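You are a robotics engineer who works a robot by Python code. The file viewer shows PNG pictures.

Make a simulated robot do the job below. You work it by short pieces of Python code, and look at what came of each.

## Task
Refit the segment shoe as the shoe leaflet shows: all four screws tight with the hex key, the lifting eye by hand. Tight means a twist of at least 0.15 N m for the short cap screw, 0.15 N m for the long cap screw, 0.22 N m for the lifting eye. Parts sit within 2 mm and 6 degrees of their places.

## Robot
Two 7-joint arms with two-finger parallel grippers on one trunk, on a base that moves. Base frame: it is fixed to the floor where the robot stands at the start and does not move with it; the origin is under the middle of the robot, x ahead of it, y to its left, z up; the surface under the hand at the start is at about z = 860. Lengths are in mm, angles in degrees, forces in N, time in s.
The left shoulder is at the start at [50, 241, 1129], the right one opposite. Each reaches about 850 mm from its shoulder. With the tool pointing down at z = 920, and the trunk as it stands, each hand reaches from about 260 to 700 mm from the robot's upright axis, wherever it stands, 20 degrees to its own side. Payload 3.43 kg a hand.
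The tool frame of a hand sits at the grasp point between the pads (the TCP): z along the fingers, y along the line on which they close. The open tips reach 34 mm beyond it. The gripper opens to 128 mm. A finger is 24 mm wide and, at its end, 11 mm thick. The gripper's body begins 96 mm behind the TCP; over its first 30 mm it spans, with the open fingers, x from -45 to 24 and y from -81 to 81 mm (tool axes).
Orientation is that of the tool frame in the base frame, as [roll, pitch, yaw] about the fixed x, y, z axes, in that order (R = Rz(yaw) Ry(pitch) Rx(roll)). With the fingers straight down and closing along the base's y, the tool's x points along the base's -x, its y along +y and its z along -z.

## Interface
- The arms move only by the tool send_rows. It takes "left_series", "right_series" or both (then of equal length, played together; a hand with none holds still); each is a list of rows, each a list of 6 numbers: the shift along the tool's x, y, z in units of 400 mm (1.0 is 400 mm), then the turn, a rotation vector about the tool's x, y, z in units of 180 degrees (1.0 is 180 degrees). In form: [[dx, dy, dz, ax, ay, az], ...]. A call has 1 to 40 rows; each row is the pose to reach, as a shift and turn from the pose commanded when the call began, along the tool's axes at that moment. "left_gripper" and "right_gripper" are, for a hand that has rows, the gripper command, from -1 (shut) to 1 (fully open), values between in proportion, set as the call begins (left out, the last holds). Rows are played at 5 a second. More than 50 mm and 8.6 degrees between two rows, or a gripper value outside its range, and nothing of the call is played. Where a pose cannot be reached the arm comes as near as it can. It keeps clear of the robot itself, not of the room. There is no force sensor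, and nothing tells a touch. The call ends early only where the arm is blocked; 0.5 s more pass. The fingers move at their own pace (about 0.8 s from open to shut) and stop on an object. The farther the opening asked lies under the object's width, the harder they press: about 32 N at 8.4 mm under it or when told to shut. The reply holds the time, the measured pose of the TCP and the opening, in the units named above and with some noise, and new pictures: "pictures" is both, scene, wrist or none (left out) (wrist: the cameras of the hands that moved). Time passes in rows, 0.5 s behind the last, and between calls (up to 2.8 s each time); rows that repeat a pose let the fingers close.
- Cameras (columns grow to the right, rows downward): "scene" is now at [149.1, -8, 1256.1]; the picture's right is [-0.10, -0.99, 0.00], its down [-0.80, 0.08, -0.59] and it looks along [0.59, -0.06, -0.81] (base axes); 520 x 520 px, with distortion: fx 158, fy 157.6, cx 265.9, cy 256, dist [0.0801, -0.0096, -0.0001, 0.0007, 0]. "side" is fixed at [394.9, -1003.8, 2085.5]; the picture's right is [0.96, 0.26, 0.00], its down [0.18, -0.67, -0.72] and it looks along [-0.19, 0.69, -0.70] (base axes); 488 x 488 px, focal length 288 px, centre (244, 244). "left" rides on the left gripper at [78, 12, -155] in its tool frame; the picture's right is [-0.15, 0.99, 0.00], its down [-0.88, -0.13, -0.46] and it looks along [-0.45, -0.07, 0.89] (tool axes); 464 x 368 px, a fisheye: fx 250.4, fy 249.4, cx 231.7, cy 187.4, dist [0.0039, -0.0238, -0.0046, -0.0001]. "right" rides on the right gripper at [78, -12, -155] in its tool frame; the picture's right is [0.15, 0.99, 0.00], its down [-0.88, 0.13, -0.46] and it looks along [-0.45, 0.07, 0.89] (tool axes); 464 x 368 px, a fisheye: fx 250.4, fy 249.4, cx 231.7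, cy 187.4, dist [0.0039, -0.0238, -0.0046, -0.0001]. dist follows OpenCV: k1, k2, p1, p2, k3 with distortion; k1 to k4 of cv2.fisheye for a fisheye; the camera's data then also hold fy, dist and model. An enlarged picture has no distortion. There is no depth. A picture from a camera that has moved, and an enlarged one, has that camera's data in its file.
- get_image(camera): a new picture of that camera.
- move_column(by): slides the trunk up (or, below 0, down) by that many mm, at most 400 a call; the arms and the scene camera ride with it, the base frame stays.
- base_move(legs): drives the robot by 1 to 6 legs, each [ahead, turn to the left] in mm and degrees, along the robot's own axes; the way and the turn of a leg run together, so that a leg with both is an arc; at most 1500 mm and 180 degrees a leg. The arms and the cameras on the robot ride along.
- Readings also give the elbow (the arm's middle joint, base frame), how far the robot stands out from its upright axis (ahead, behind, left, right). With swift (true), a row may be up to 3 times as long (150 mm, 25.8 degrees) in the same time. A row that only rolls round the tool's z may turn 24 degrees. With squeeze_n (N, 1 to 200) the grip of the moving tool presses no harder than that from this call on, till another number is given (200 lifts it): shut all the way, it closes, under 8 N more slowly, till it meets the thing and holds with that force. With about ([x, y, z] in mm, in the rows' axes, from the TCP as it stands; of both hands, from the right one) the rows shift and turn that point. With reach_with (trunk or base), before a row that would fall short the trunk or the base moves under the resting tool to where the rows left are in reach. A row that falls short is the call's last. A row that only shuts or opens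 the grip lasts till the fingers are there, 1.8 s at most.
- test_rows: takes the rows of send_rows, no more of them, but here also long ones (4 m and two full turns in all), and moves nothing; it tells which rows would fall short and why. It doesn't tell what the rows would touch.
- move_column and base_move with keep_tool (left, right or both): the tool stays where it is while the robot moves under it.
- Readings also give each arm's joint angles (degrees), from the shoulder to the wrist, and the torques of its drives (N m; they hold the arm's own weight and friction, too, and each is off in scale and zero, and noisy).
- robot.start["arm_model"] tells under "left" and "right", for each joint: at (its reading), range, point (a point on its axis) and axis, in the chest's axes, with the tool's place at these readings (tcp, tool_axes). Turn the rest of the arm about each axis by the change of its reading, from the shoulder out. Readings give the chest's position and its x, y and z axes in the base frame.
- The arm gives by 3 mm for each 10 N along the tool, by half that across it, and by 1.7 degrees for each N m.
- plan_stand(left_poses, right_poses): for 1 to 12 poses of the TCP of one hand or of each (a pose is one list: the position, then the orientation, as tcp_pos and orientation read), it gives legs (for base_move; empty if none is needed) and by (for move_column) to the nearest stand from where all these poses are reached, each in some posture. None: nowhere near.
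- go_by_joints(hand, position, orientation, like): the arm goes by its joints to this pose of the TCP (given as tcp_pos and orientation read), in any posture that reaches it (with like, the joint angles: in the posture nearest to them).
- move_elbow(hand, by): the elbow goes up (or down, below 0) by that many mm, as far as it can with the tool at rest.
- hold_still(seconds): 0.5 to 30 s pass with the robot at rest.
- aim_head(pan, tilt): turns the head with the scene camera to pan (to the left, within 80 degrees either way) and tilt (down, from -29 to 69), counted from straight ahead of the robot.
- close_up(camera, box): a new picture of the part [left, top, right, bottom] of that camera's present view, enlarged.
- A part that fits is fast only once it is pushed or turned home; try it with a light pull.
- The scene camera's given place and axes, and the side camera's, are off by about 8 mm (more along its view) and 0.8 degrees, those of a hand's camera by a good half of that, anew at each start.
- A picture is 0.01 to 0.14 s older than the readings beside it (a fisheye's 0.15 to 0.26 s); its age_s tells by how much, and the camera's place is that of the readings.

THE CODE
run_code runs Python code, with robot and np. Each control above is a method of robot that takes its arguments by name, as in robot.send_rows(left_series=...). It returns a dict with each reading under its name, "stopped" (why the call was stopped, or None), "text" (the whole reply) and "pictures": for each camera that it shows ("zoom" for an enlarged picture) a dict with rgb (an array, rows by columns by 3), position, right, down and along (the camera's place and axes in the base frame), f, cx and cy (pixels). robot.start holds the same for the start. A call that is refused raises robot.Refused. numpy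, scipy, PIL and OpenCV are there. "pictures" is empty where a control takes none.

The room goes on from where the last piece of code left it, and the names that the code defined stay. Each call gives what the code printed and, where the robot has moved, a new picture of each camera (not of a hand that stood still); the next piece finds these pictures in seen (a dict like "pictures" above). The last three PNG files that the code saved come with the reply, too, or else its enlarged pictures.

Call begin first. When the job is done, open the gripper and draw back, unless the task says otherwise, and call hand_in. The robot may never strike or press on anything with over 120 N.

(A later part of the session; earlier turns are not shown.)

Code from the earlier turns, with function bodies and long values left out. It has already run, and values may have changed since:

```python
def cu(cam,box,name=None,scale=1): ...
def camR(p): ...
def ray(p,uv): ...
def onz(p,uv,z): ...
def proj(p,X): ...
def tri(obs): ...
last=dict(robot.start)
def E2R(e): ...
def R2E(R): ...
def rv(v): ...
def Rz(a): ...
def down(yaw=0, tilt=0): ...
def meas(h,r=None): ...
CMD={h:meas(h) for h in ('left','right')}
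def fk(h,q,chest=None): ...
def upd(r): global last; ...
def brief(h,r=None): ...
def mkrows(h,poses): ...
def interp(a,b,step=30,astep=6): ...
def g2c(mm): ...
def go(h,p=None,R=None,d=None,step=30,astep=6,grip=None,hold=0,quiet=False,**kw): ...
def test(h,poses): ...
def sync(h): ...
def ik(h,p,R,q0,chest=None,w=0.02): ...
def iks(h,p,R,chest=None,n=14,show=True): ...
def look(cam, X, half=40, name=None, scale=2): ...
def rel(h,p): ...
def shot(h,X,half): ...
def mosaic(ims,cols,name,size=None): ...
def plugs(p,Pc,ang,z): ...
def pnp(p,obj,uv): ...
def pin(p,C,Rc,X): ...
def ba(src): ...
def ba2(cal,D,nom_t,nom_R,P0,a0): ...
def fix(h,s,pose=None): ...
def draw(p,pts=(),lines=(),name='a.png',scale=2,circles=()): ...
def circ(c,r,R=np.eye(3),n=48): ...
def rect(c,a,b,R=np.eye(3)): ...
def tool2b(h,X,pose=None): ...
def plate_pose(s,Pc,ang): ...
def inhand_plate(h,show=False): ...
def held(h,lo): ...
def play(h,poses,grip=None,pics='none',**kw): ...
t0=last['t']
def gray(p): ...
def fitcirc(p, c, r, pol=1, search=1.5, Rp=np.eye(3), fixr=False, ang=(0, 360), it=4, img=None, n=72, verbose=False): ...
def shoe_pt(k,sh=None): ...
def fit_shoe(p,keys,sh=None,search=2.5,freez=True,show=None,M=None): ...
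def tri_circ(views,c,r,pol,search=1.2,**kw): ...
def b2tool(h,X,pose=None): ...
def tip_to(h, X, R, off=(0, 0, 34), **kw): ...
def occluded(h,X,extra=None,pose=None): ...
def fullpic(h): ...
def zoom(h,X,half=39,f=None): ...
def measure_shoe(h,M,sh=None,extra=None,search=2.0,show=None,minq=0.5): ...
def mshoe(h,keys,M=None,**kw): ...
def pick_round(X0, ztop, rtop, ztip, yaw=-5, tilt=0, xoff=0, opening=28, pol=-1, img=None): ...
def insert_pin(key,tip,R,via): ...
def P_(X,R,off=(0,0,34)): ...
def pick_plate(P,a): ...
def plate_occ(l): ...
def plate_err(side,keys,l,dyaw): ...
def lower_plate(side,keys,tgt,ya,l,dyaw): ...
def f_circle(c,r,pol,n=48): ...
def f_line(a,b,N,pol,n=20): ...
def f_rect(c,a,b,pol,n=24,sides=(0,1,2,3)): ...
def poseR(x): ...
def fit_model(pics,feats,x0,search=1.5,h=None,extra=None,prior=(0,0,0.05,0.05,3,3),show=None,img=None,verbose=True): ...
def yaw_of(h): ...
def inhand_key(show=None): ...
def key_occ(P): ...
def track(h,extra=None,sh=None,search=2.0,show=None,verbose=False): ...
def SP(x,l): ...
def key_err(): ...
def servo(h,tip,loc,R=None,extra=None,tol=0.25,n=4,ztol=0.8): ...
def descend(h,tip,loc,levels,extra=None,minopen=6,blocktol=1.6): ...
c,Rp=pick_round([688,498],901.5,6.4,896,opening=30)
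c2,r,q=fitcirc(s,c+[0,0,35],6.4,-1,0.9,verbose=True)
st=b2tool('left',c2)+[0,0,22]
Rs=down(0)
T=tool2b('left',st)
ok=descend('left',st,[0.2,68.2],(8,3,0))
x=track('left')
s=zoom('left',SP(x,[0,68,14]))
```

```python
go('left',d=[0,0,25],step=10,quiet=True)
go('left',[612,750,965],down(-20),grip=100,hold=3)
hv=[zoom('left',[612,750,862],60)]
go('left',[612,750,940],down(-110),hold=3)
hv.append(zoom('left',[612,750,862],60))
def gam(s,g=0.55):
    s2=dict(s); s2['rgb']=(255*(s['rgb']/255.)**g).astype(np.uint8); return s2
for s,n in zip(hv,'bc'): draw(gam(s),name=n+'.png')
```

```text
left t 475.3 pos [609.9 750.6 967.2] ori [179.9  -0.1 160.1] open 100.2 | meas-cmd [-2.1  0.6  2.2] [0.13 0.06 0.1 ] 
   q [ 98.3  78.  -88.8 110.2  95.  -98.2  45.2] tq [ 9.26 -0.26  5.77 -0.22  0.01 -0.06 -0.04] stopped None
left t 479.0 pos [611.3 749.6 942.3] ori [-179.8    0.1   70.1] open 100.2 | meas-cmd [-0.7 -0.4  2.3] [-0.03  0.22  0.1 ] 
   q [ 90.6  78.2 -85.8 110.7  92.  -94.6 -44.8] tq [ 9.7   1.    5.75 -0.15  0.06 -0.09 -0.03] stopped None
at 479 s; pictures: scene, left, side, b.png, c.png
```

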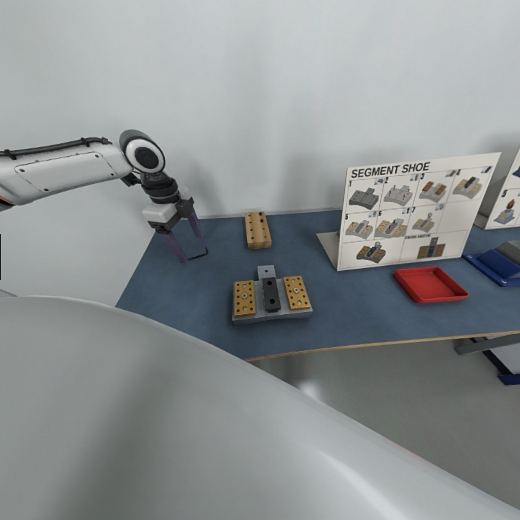

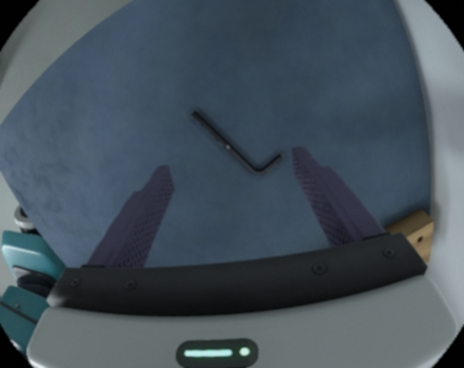

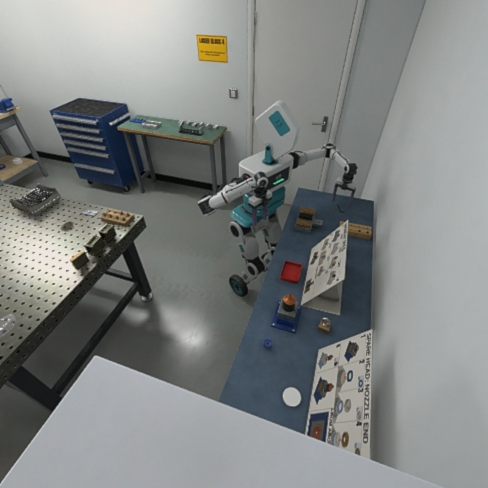

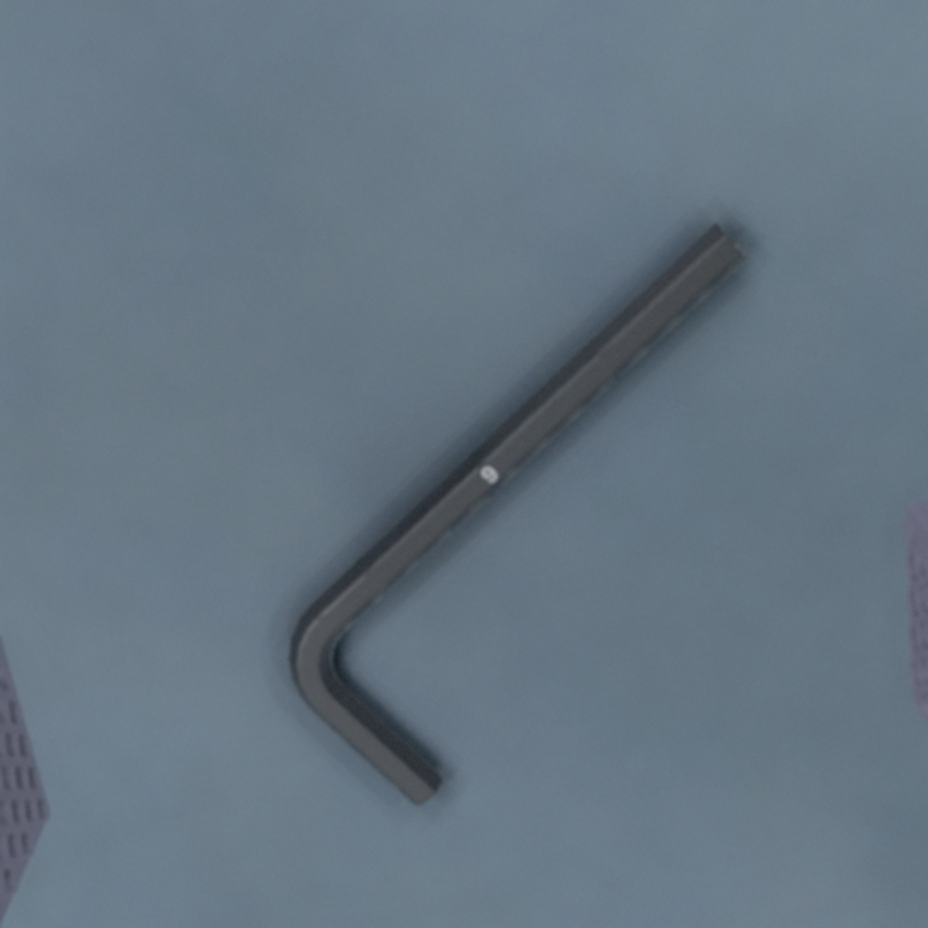

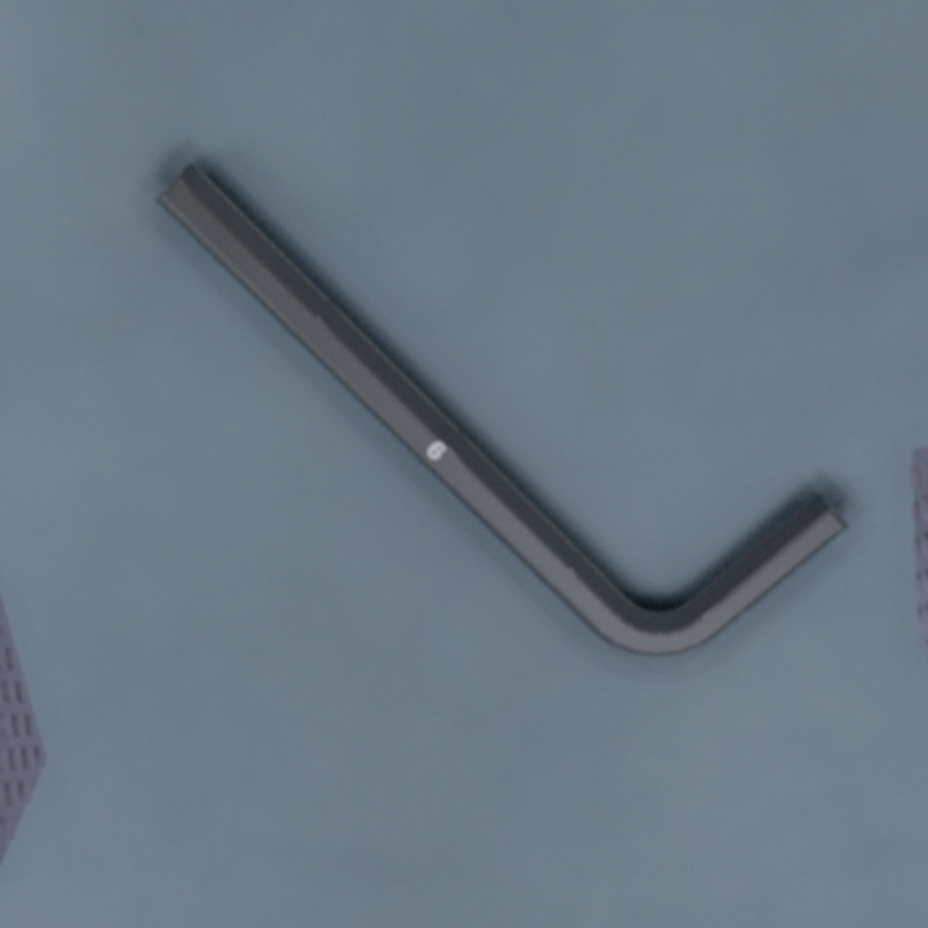

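```python
obs={'tipL':[(733,243),(173,187)],'six':[(489,474),(436,450)],'tipS':[(427,798),(839,519)]}
HK={}
for k,v in obs.items():
    X,e=tri([(s,(np.array(u)+0.5)/2-0.5) for s,u in zip(hv,v)]); HK[k]=onz(hv[1],np.array(v[1])/2,863.5); print(k,X,np.abs(e).max().round(2),HK[k])
u=HK['tipL']-HK['six']; u[2]=0; u/=np.linalg.norm(u); v=np.array([u[1],-u[0],0])
corner=HK['six']+u*((HK['tipS']-HK['six'])@u)
print('dir',u,np.degrees(np.arctan2(u[1],u[0])),'corner',corner,'long',(HK['tipL']-corner)@u,'short',(HK['tipS']-corner)@v)
HK0=dict(corner=corner.copy(),u=u.copy(),v=v.copy())
print(last['right_tcp_pos'],last['right_joint angles'],last['chest position'])
```

```text
tipL [598.05 800.22 861.01] 2.24 [598.42 801.07 863.5 ]
six [611.7  755.36 862.07] 2.26 [611.73 756.49 863.5 ]
tipS [655.58 721.76 860.74] 1.42 [655.35 723.39 863.5 ]
dir [-0.29  0.96  0.  ] 106.61834454291048 corner [624.36 714.14 863.5 ] long 90.7136592875891 short 32.33890783025413
[150.2, 216.6, 1100.4] [121.3, 73.0, -83.2, 126.6, 121.4, -112.5, 60.8] [65.3, 628.1, 1150.7]
at 479 s; pictures: none, as the robot has not moved
```

```python
yk=np.degrees(np.arctan2(u[1],u[0]))-180
G=corner+58*u
def handover_R(alpha,beta):
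    a,b=np.radians([alpha,beta]); d=np.array([np.cos(a)*np.cos(b),np.sin(a)*np.cos(b),-np.sin(b)]); zL=np.array([-np.cos(a)*np.sin(b),-np.sin(a)*np.sin(b),-np.cos(b)])
    RL=np.c_[d,np.cross(zL,d),zL]; RR=np.c_[-RL[:,1],-RL[:,2],RL[:,0]]; return RL,RR,d
RL,RR,dd=handover_R(60,45); Hc=np.array([385,300,975.])
cL=np.array([-58,0.3,33.])
test('left',[P_(G+[0,0,30],down(yk)),P_([520,600,960],down(-100)),P_(Hc+[30,120,20],RL,cL),P_(Hc,RL,cL)])
test('right',[P_(Hc-110*dd,RR,(0,0,10)),P_(Hc,RR,(0,0,10)),P_(Hc-110*dd,RR,(0,0,10)),P_(shoe_pt([0,-68,40]),down(-30),(0,0,101)),P_(shoe_pt([0,-68,10]),down(-30),(0,0,101)),P_(shoe_pt([0,68,50]),down(-30),(0,0,101)),P_(shoe_pt([0,68,10]),down(-30),(0,0,101))])
tip_to('left',[G[0],G[1],880],down(yk),grip=26,hold=3)
s=zoom('left',G,50); _=draw(gam(s),lines=[[corner+[0,0,0],corner+91*u],[corner,corner+32*v],tool2b('left',[[12,0.3,36],[-12,0.3,36]])])
```

```text
every row is in reach
every row is in reach
left t 481.1 pos [607.1 769.2 915.6] ori [-179.8    0.   107. ] open 26.4 | meas-cmd [-0.68 -0.52  1.6 ] [-0.06  0.19  0.38] 
   q [ 86.3  82.2 -85.9 112.7  89.9 -90.6 -10.1] tq [ 8.96  1.1   5.83 -0.19  0.09 -0.12 -0.16] stopped None
at 481 s; pictures: scene, left, side, a.png
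```

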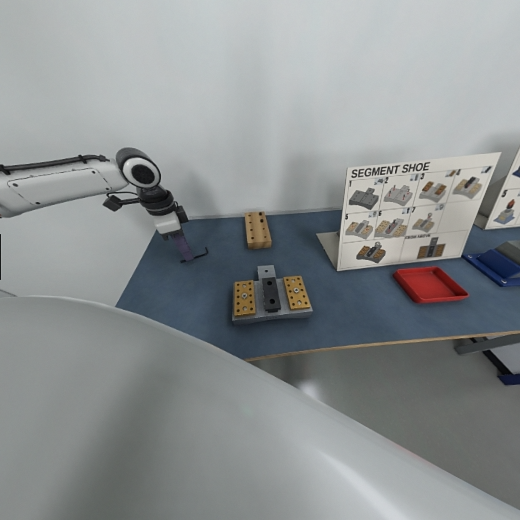

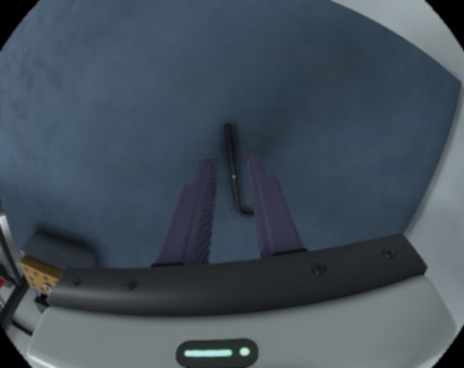

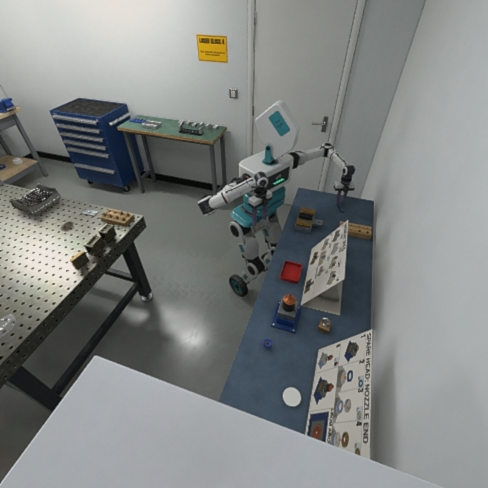

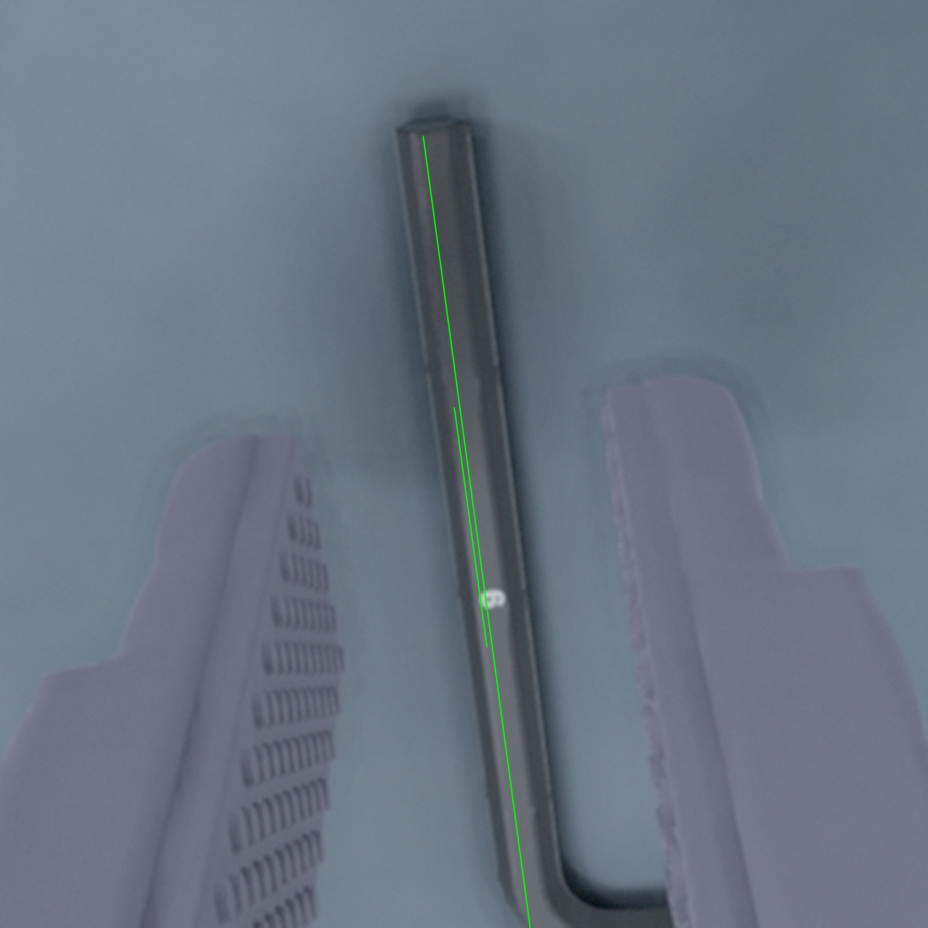

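```python
G2=G+0.5*v
for z in (864,861,860,859,858,857):
    tip_to('left',[G2[0],G2[1],z],down(yk),step=4,hold=2)
    if z==864: t0=np.array(last['left_joint torques'])
    elif last['left_joint torques'][2]<t0[2]-0.5: print('touch at',z); break
```

```text
left t 482.6 pos [607.2 770.5 900.1] ori [-179.8    0.   106.9] open 26.4 | meas-cmd [-1.06  0.64  2.1 ] [-0.06  0.19  0.28] 
   q [ 84.4  82.2 -86.8 112.6  88.6 -88.1 -10.3] tq [ 8.91  1.89  5.93  0.17  0.1  -0.07 -0.11] stopped None
left t 483.3 pos [606.1 771.6 897. ] ori [-179.8    0.   106.9] open 26.4 | meas-cmd [-2.16  1.74  2.  ] [-0.06  0.19  0.28] 
   q [ 84.1  82.2 -87.  112.5  88.3 -87.6 -10.3] tq [ 8.78  1.27  5.93  0.07  0.08 -0.13 -0.1 ] stopped None
left t 484.0 pos [607.1 770.2 896.2] ori [-179.8    0.   106.9] open 26.4 | meas-cmd [-1.16  0.34  2.2 ] [-0.06  0.19  0.28] 
   q [ 83.9  82.2 -87.1 112.5  88.2 -87.5 -10.3] tq [ 8.45  1.4   5.8   0.03  0.07 -0.11 -0.1 ] stopped None
left t 484.7 pos [606.4 768.6 895.2] ori [-179.8    0.   106.9] open 26.4 | meas-cmd [-1.86 -1.26  2.2 ] [-0.06  0.19  0.28] 
   q [ 83.8  82.  -87.2 112.5  88.1 -87.3 -10.1] tq [ 8.53  1.71  5.84  0.1   0.1  -0.09 -0.12] stopped None
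left t 485.4 pos [607.3 768.9 894.3] ori [-179.9    0.   106.9] open 26.4 | meas-cmd [-0.96 -0.96  2.3 ] [-0.03  0.1   0.28] 
   q [ 83.7  82.  -87.2 112.5  88.  -87.2 -10.1] tq [ 8.51  1.45  5.7   0.2   0.02 -0.1  -0.09] stopped None
left t 486.1 pos [607.3 768.9 894.2] ori [-180.    -0.1  106.9] open 26.4 | meas-cmd [-0.96 -0.96  3.2 ] [0.1  0.03 0.28] 
   q [ 83.6  82.  -87.2 112.6  87.9 -87.1 -10. ] tq [ 7.53  1.13  4.78  0.05  0.1   0.08 -0.1 ] stopped None
touch at 857
at 486 s; pictures: scene, left, side
```

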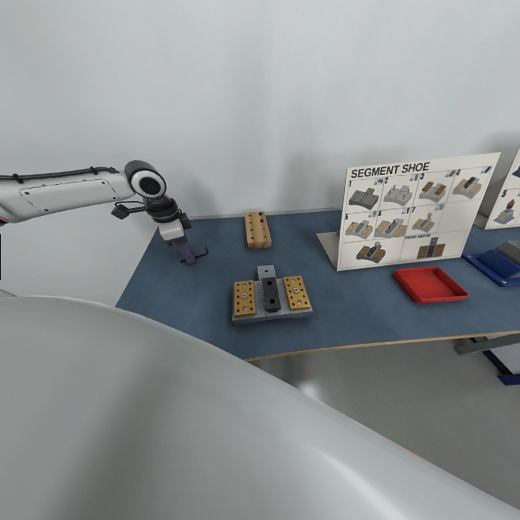

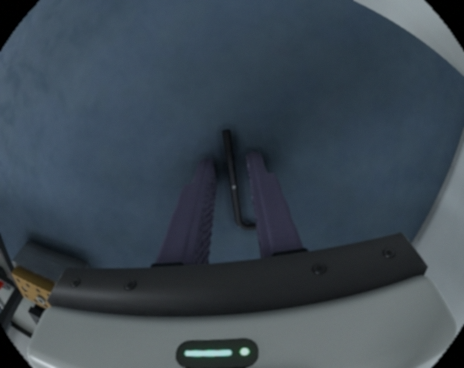

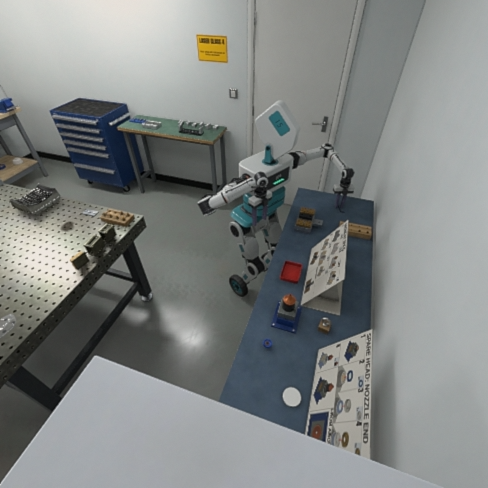

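```python
tip_to('left',[G2[0],G2[1],858.0],down(yk),hold=1)
key_home=(CMD['left'][0].copy(),CMD['left'][1].copy()); key_home_meas=meas('left')
go('left',grip=0,hold=5)
go('left',d=[0,0,6],step=2,hold=2)
s=zoom('left',tool2b('left',[-5,0,33]),62); _=draw(gam(s),lines=[tool2b('left',[[33,0.3,33],[-58,0.3,33],[-58,32,33]])])
r=robot.get_image(camera='scene'); u_=proj(r['pictures']['scene'],G); p=cu('scene',[int(u_[0])-25,int(u_[1])-30,int(u_[0])+30,int(u_[1])+25]); _=draw(gam(p),name='b.png')
```

```text
left t 486.7 pos [607.3 769.  894.2] ori [-179.9    0.   106.9] open 26.3 | meas-cmd [-0.96 -0.86  2.2 ] [-0.03  0.1   0.28] 
   q [ 83.6  82.1 -87.2 112.6  88.  -87.1 -10.1] tq [ 7.28  2.46  5.26 -0.32 -0.14 -0.31 -0.15] stopped None
left t 488.5 pos [607.3 769.4 894.2] ori [-180.     0.   106.9] open 6.0 | meas-cmd [-0.96 -0.46  2.2 ] [-0.    0.    0.28] 
   q [ 83.6  82.1 -87.1 112.6  87.9 -87.1 -10.1] tq [ 7.64  1.34  5.05  0.14  0.17  0.02 -0.12] stopped None
left t 489.6 pos [606.4 769.6 899.3] ori [-179.9    0.   106.9] open 5.9 | meas-cmd [-1.86 -0.26  1.3 ] [-0.03  0.1   0.28] 
   q [ 84.1  82.3 -86.5 112.8  88.4 -88.  -10.2] tq [ 8.8   1.4   5.79 -0.04  0.06 -0.02 -0.09] stopped None
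at 490 s; pictures: scene, left, side, a.png, b.png
```

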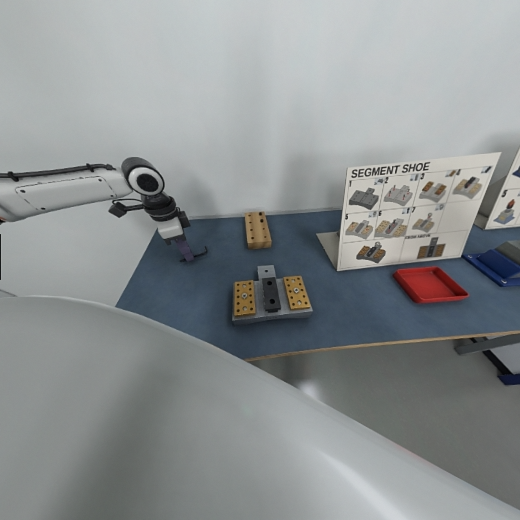

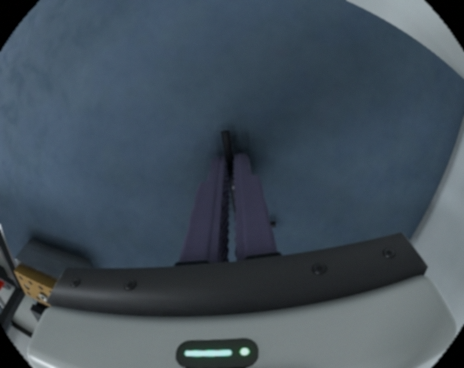

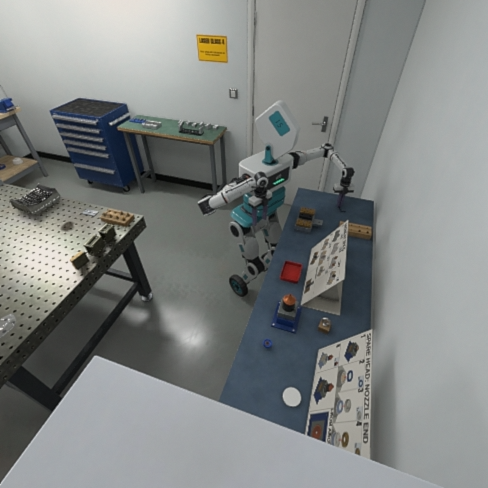

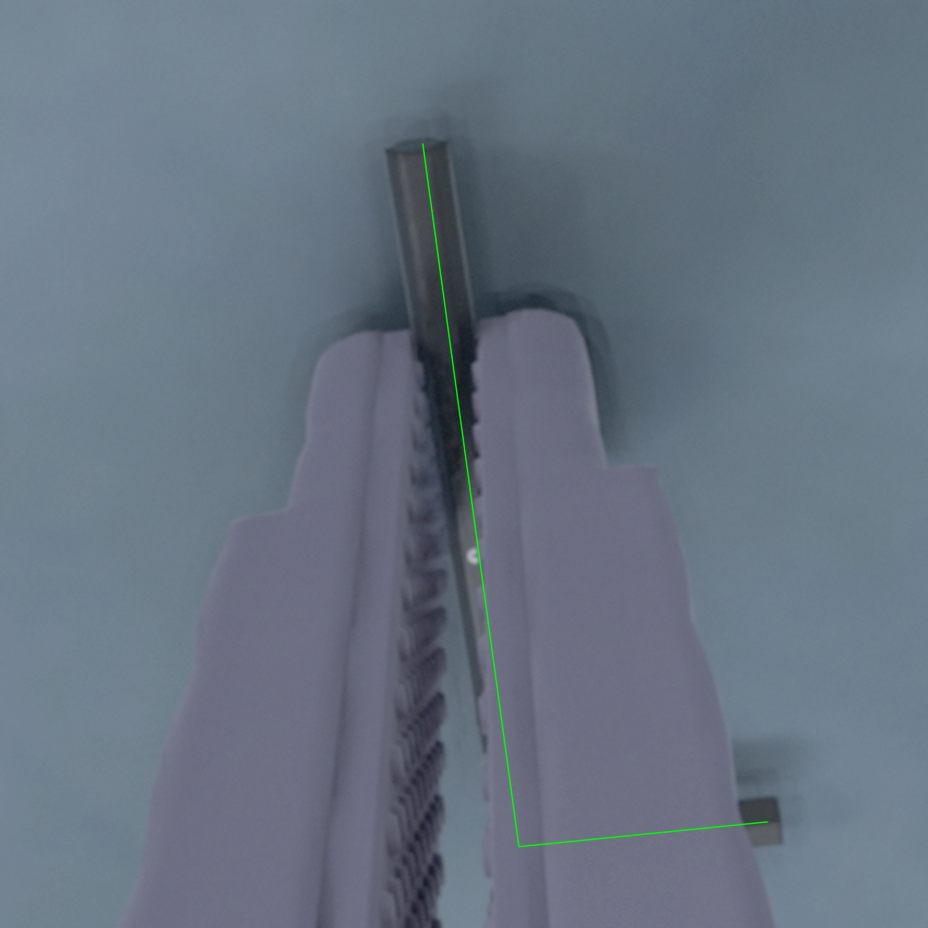

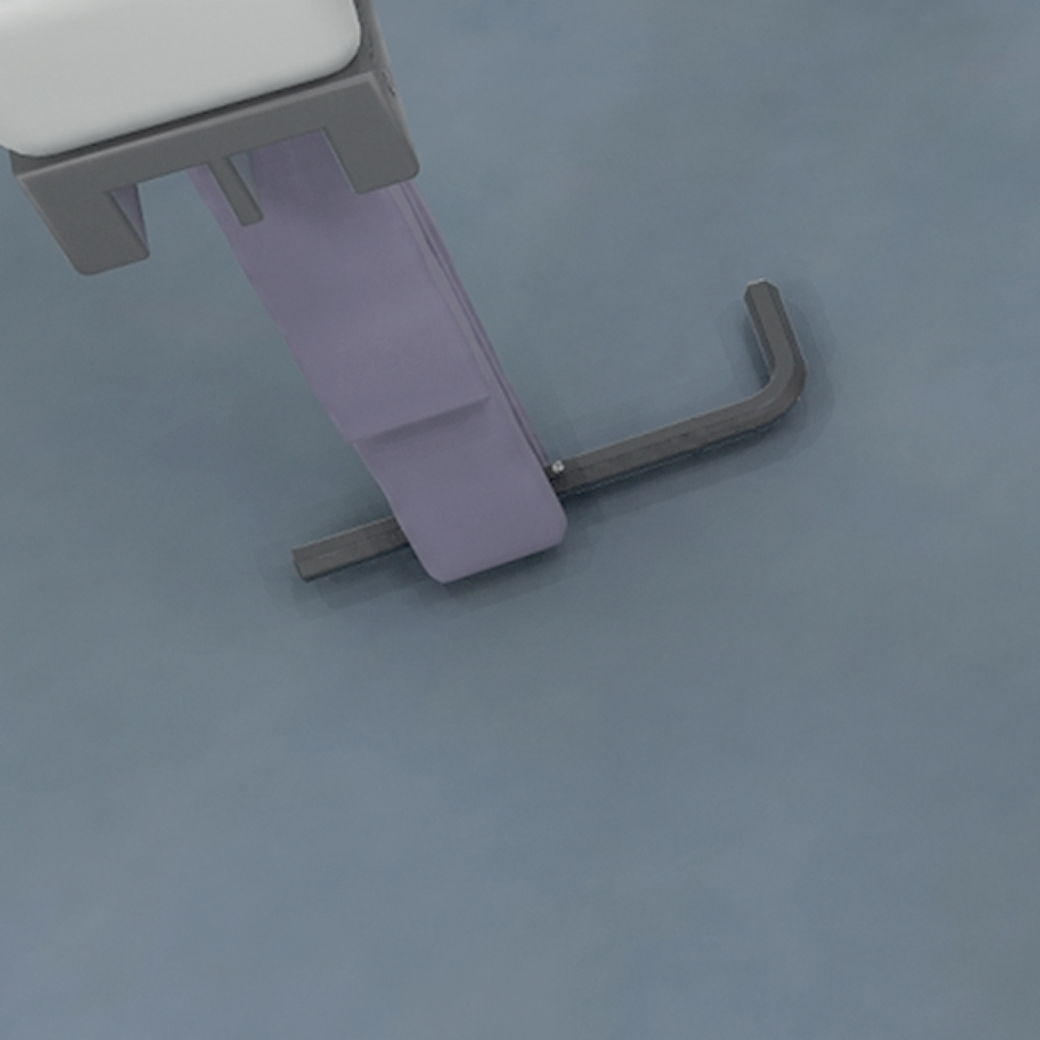

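```python
go('left',d=[-10,-10,60],step=10,quiet=True);held('left',4.5)
tip_to('left',[540,620,960],down(-100),step=15,astep=4,quiet=True);held('left',4.5)
tip_to('left',Hc+[40,120,25],RL,off=cL,step=15,astep=3,quiet=True);held('left',4.5)
tip_to('left',Hc,RL,off=cL,step=12,hold=2);held('left',4.5)
tip_to('right',Hc-130*dd,RR,off=(0,0,10),grip=40,step=20,astep=4,quiet=True)
tip_to('right',Hc-55*dd,RR,off=(0,0,10),step=12,hold=3)
def keyline(c,u,v): return [c+91*u,c+8*u,c+2.3*(u+v),c+8*v,c+33*v]
KL=tool2b('left',keyline(cL,np.array([1.,0,0]),np.array([0,1.,0])))
sR=zoom('right',Hc+25*dd,60); draw(gam(sR,0.7),lines=[KL],name='a.png')
sL=zoom('left',Hc+20*dd,62); _=draw(gam(sL,0.7),lines=[KL],name='b.png',scale=1.5)
```

```text
left t 500.7 pos [416.8 355.6 957.6] ori [-179.9   44.9   60.1] open 5.9 | meas-cmd [-0.11 -0.28  0.28] [0.12 0.01 0.03] 
   q [ 76.   33.8 -77.5 105.4  95.3 -54.9 -21.8] tq [14.12  0.92  6.45  1.12  0.3   0.83 -0.05] stopped None
right t 506.2 pos [ 361.   261.3 1020.8] ori [135.4   0.  150. ] open 39.7 | meas-cmd [-1.02  1.1  -0.16] [-0.35  0.2   0.  ] 
   q [ 96.1  60.9 -91.  102.8 130.1 -66.3  32.8] tq [10.07 -0.85  7.04 -0.63  0.58  0.39  0.01] stopped None
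at 506 s; pictures: scene, right, left, side, a.png, b.png
```

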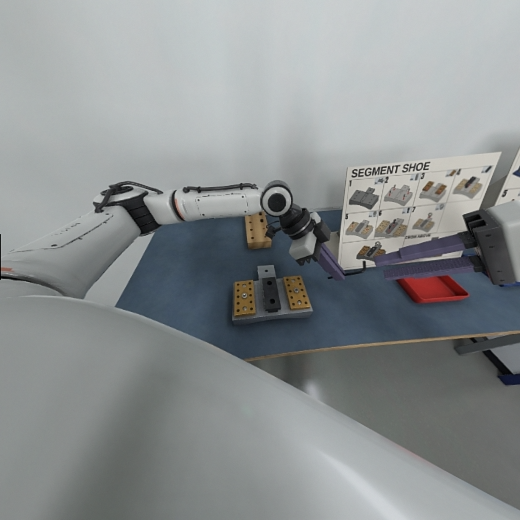

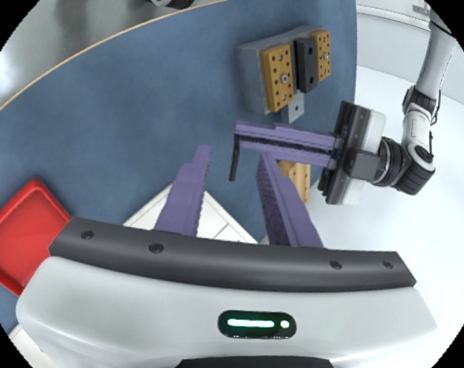

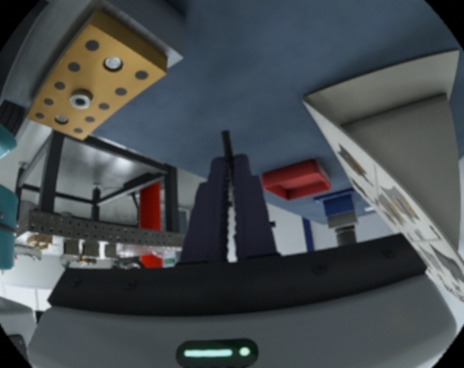

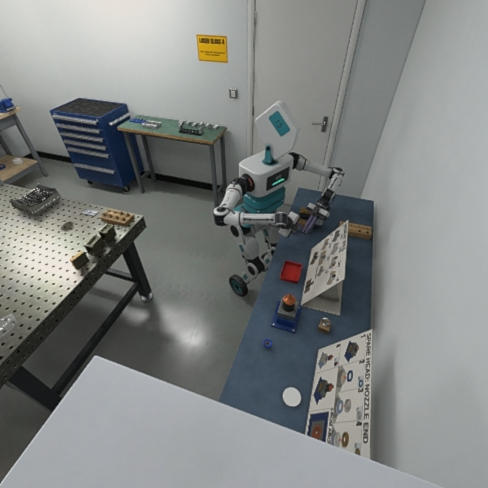

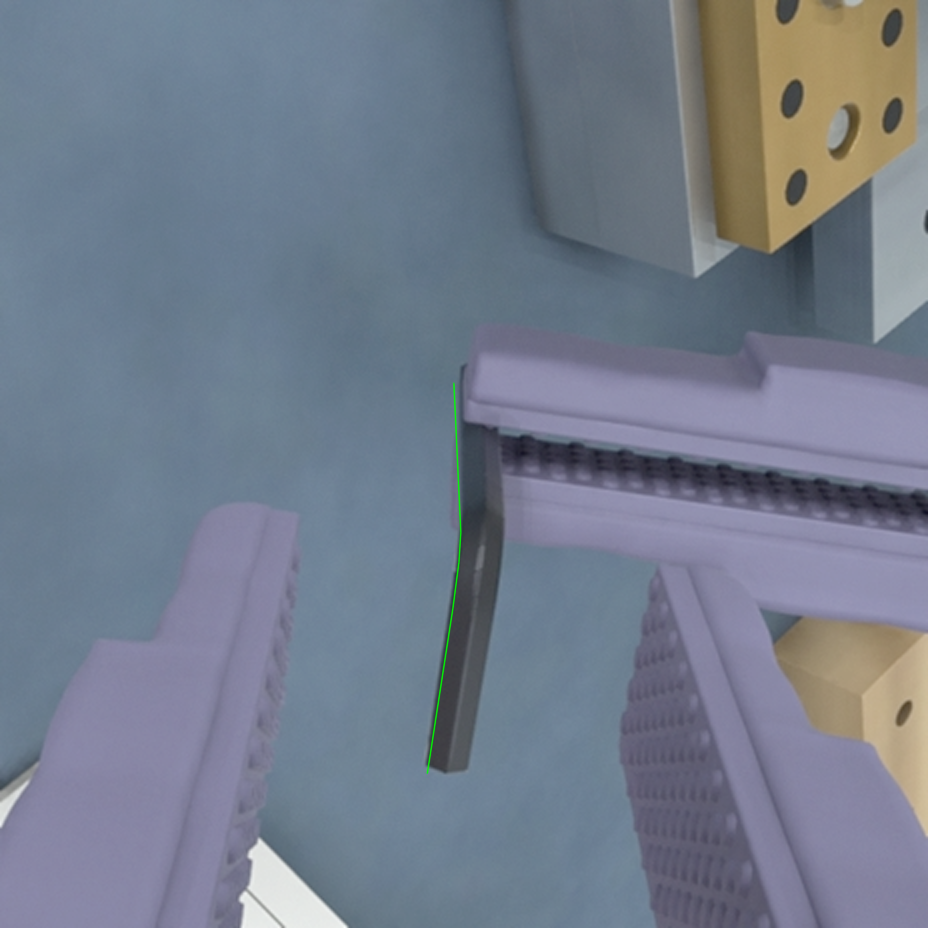

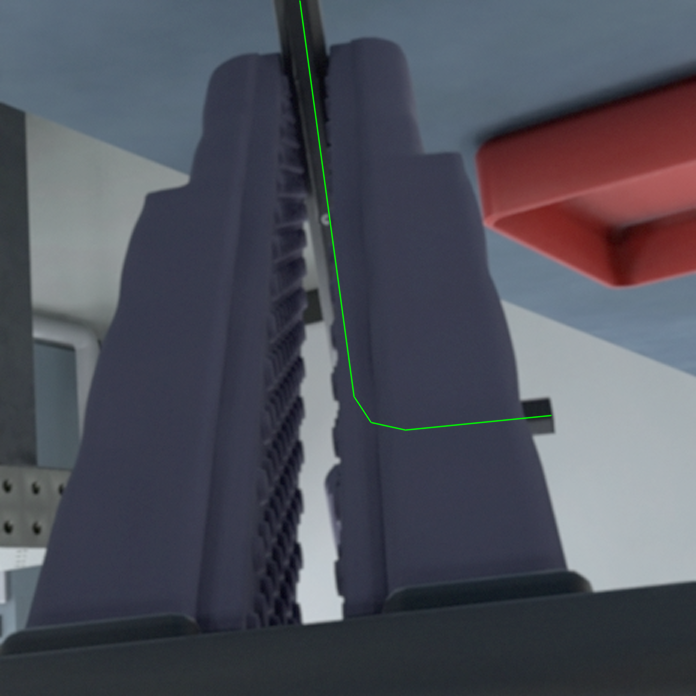

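```python
Hr=Hc+RR@[0,3.0,0]
tip_to('right',Hr,RR,off=(0,0,10),step=6,hold=3)
KLr=tool2b('right',keyline(np.array([0,-0.25,10.]),np.array([0,0,1.]),np.array([-1.,0,0])))
sR=zoom('right',Hr+15*dd,50); draw(gam(sR,0.7),lines=[KLr],name='a.png')
r=robot.get_image(camera='scene'); u_=proj(r['pictures']['scene'],Hr+20*dd); p=cu('scene',[int(u_[0])-40,int(u_[1])-40,int(u_[0])+40,int(u_[1])+40]); _=draw(gam(p,0.7),name='b.png')
```

```text
right t 508.9 pos [383.7 295.3 985.3] ori [135.4   0.  150. ] open 39.7 | meas-cmd [ 1.17 -0.41  1.11] [-0.35  0.2   0.  ] 
   q [ 92.2  56.2 -92.4 104.8 125.7 -58.8  36. ] tq [10.25 -0.36  7.1  -0.43  0.54  0.42 -0.02] stopped None
at 509 s; pictures: scene, right, side, a.png, b.png
```

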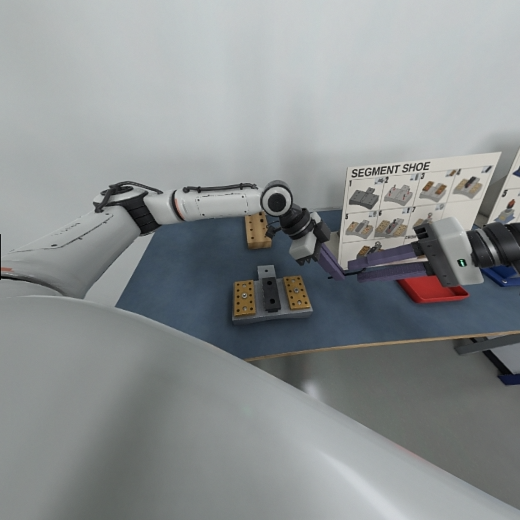

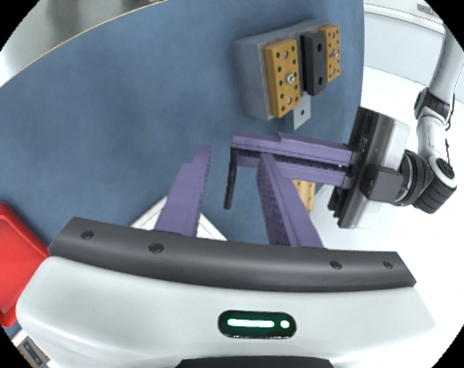

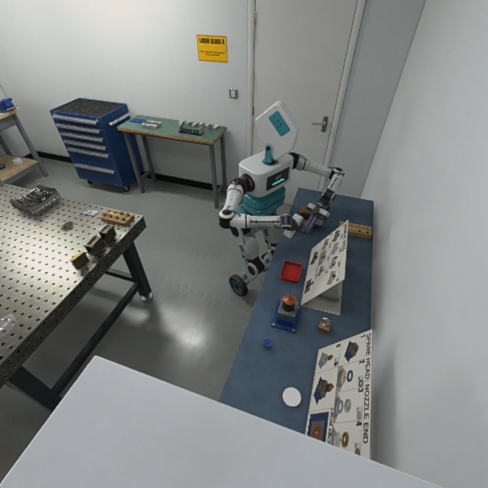

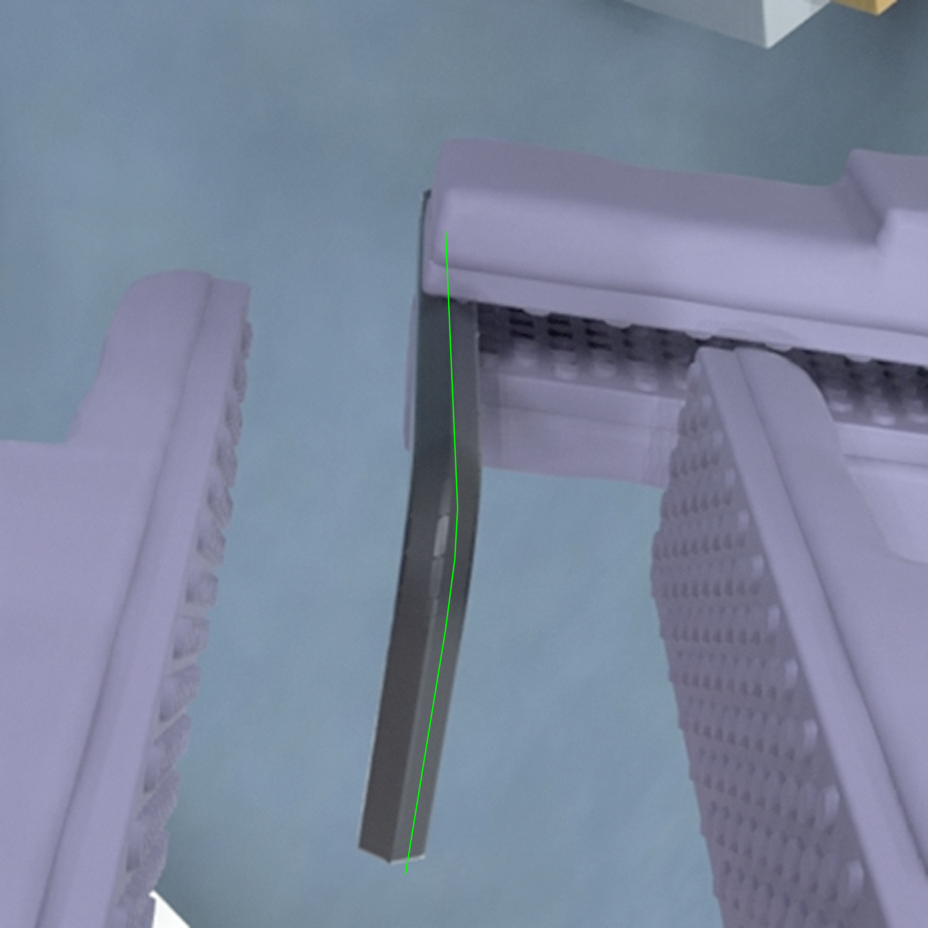

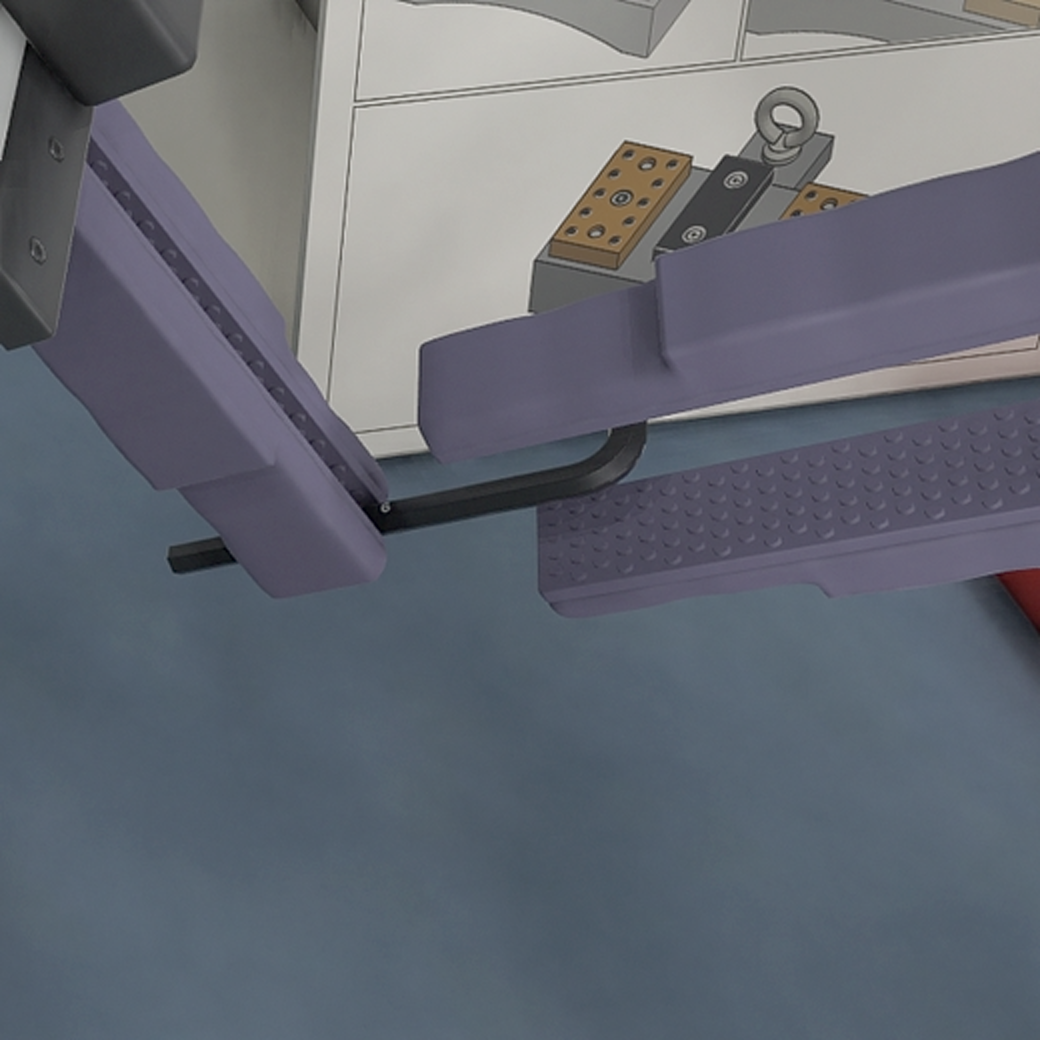

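```python
go('right',d=RR@[1.8,-0.8,0],hold=3)
sR=zoom('right',Hr+15*dd,50); KLr=tool2b('right',keyline(np.array([0,-0.25,10.]),np.array([0,0,1.]),np.array([-1.,0,0]))); draw(gam(sR,0.7),lines=[KLr],name='a.png',scale=1.5)
handover_rel=(b2tool('left',CMD['right'][0]),CMD['left'][1].T@CMD['right'][1])
go('right',grip=12,hold=3,quiet=True)
go('right',grip=0,hold=5); held('right',3)
go('left',grip=30,hold=4)
go('left',d=-60*RL[:,2],step=10,hold=1)
go('right',hold=1); held('right',3)
sR=zoom('right',tool2b('right',[0,0,45]),50); _=draw(gam(sR,0.7),lines=[KLr],name='b.png')
```

```text
right t 509.8 pos [381.6 294.7 984.4] ori [135.4   0.  150. ] open 39.7 | meas-cmd [ 0.92 -1.42  0.77] [-0.35  0.2   0.  ] 
   q [ 92.1  56.5 -92.5 105.2 125.6 -58.7  36. ] tq [10.29 -1.14  6.94 -0.63  0.53  0.44  0.01] stopped None
right t 513.0 pos [381.6 294.4 984.2] ori [134.9  -0.1 150. ] open 5.5 | meas-cmd [ 0.92 -1.72  0.57] [ 0.14  0.04 -0.  ] 
   q [ 91.8  56.6 -92.3 105.  126.  -58.6  35.5] tq [10.43 -0.73  6.98 -0.35  0.55  0.46  0.01] stopped None
left t 514.6 pos [417.  355.7 957.2] ori [-179.9   44.9   60.1] open 29.7 | meas-cmd [ 0.09 -0.18 -0.12] [0.12 0.01 0.03] 
   q [ 76.8  33.9 -78.4 105.4  95.9 -54.3 -21.9] tq [14.05  0.93  6.57  0.8   0.34  0.7  -0.09] stopped None
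left t 516.4 pos [ 437.8  392.  1001.3] ori [-179.9   44.9   60.1] open 29.7 | meas-cmd [-0.33 -0.62  1.55] [0.12 0.01 0.03] 
   q [ 79.4  40.6 -73.5 108.3 102.6 -59.9 -24.5] tq [13.49  0.63  6.38  0.1   0.5   0.59 -0.18] stopped None
right t 516.8 pos [381.7 294.4 984.2] ori [134.9  -0.1 150. ] open 5.5 | meas-cmd [ 1.02 -1.72  0.57] [ 0.14  0.04 -0.  ] 
   q [ 91.8  56.6 -92.3 105.  126.  -58.6  35.5] tq [10.49 -0.97  6.94 -0.42  0.57  0.48  0.01] stopped None
at 517 s; pictures: scene, right, left, side, a.png, b.png
```

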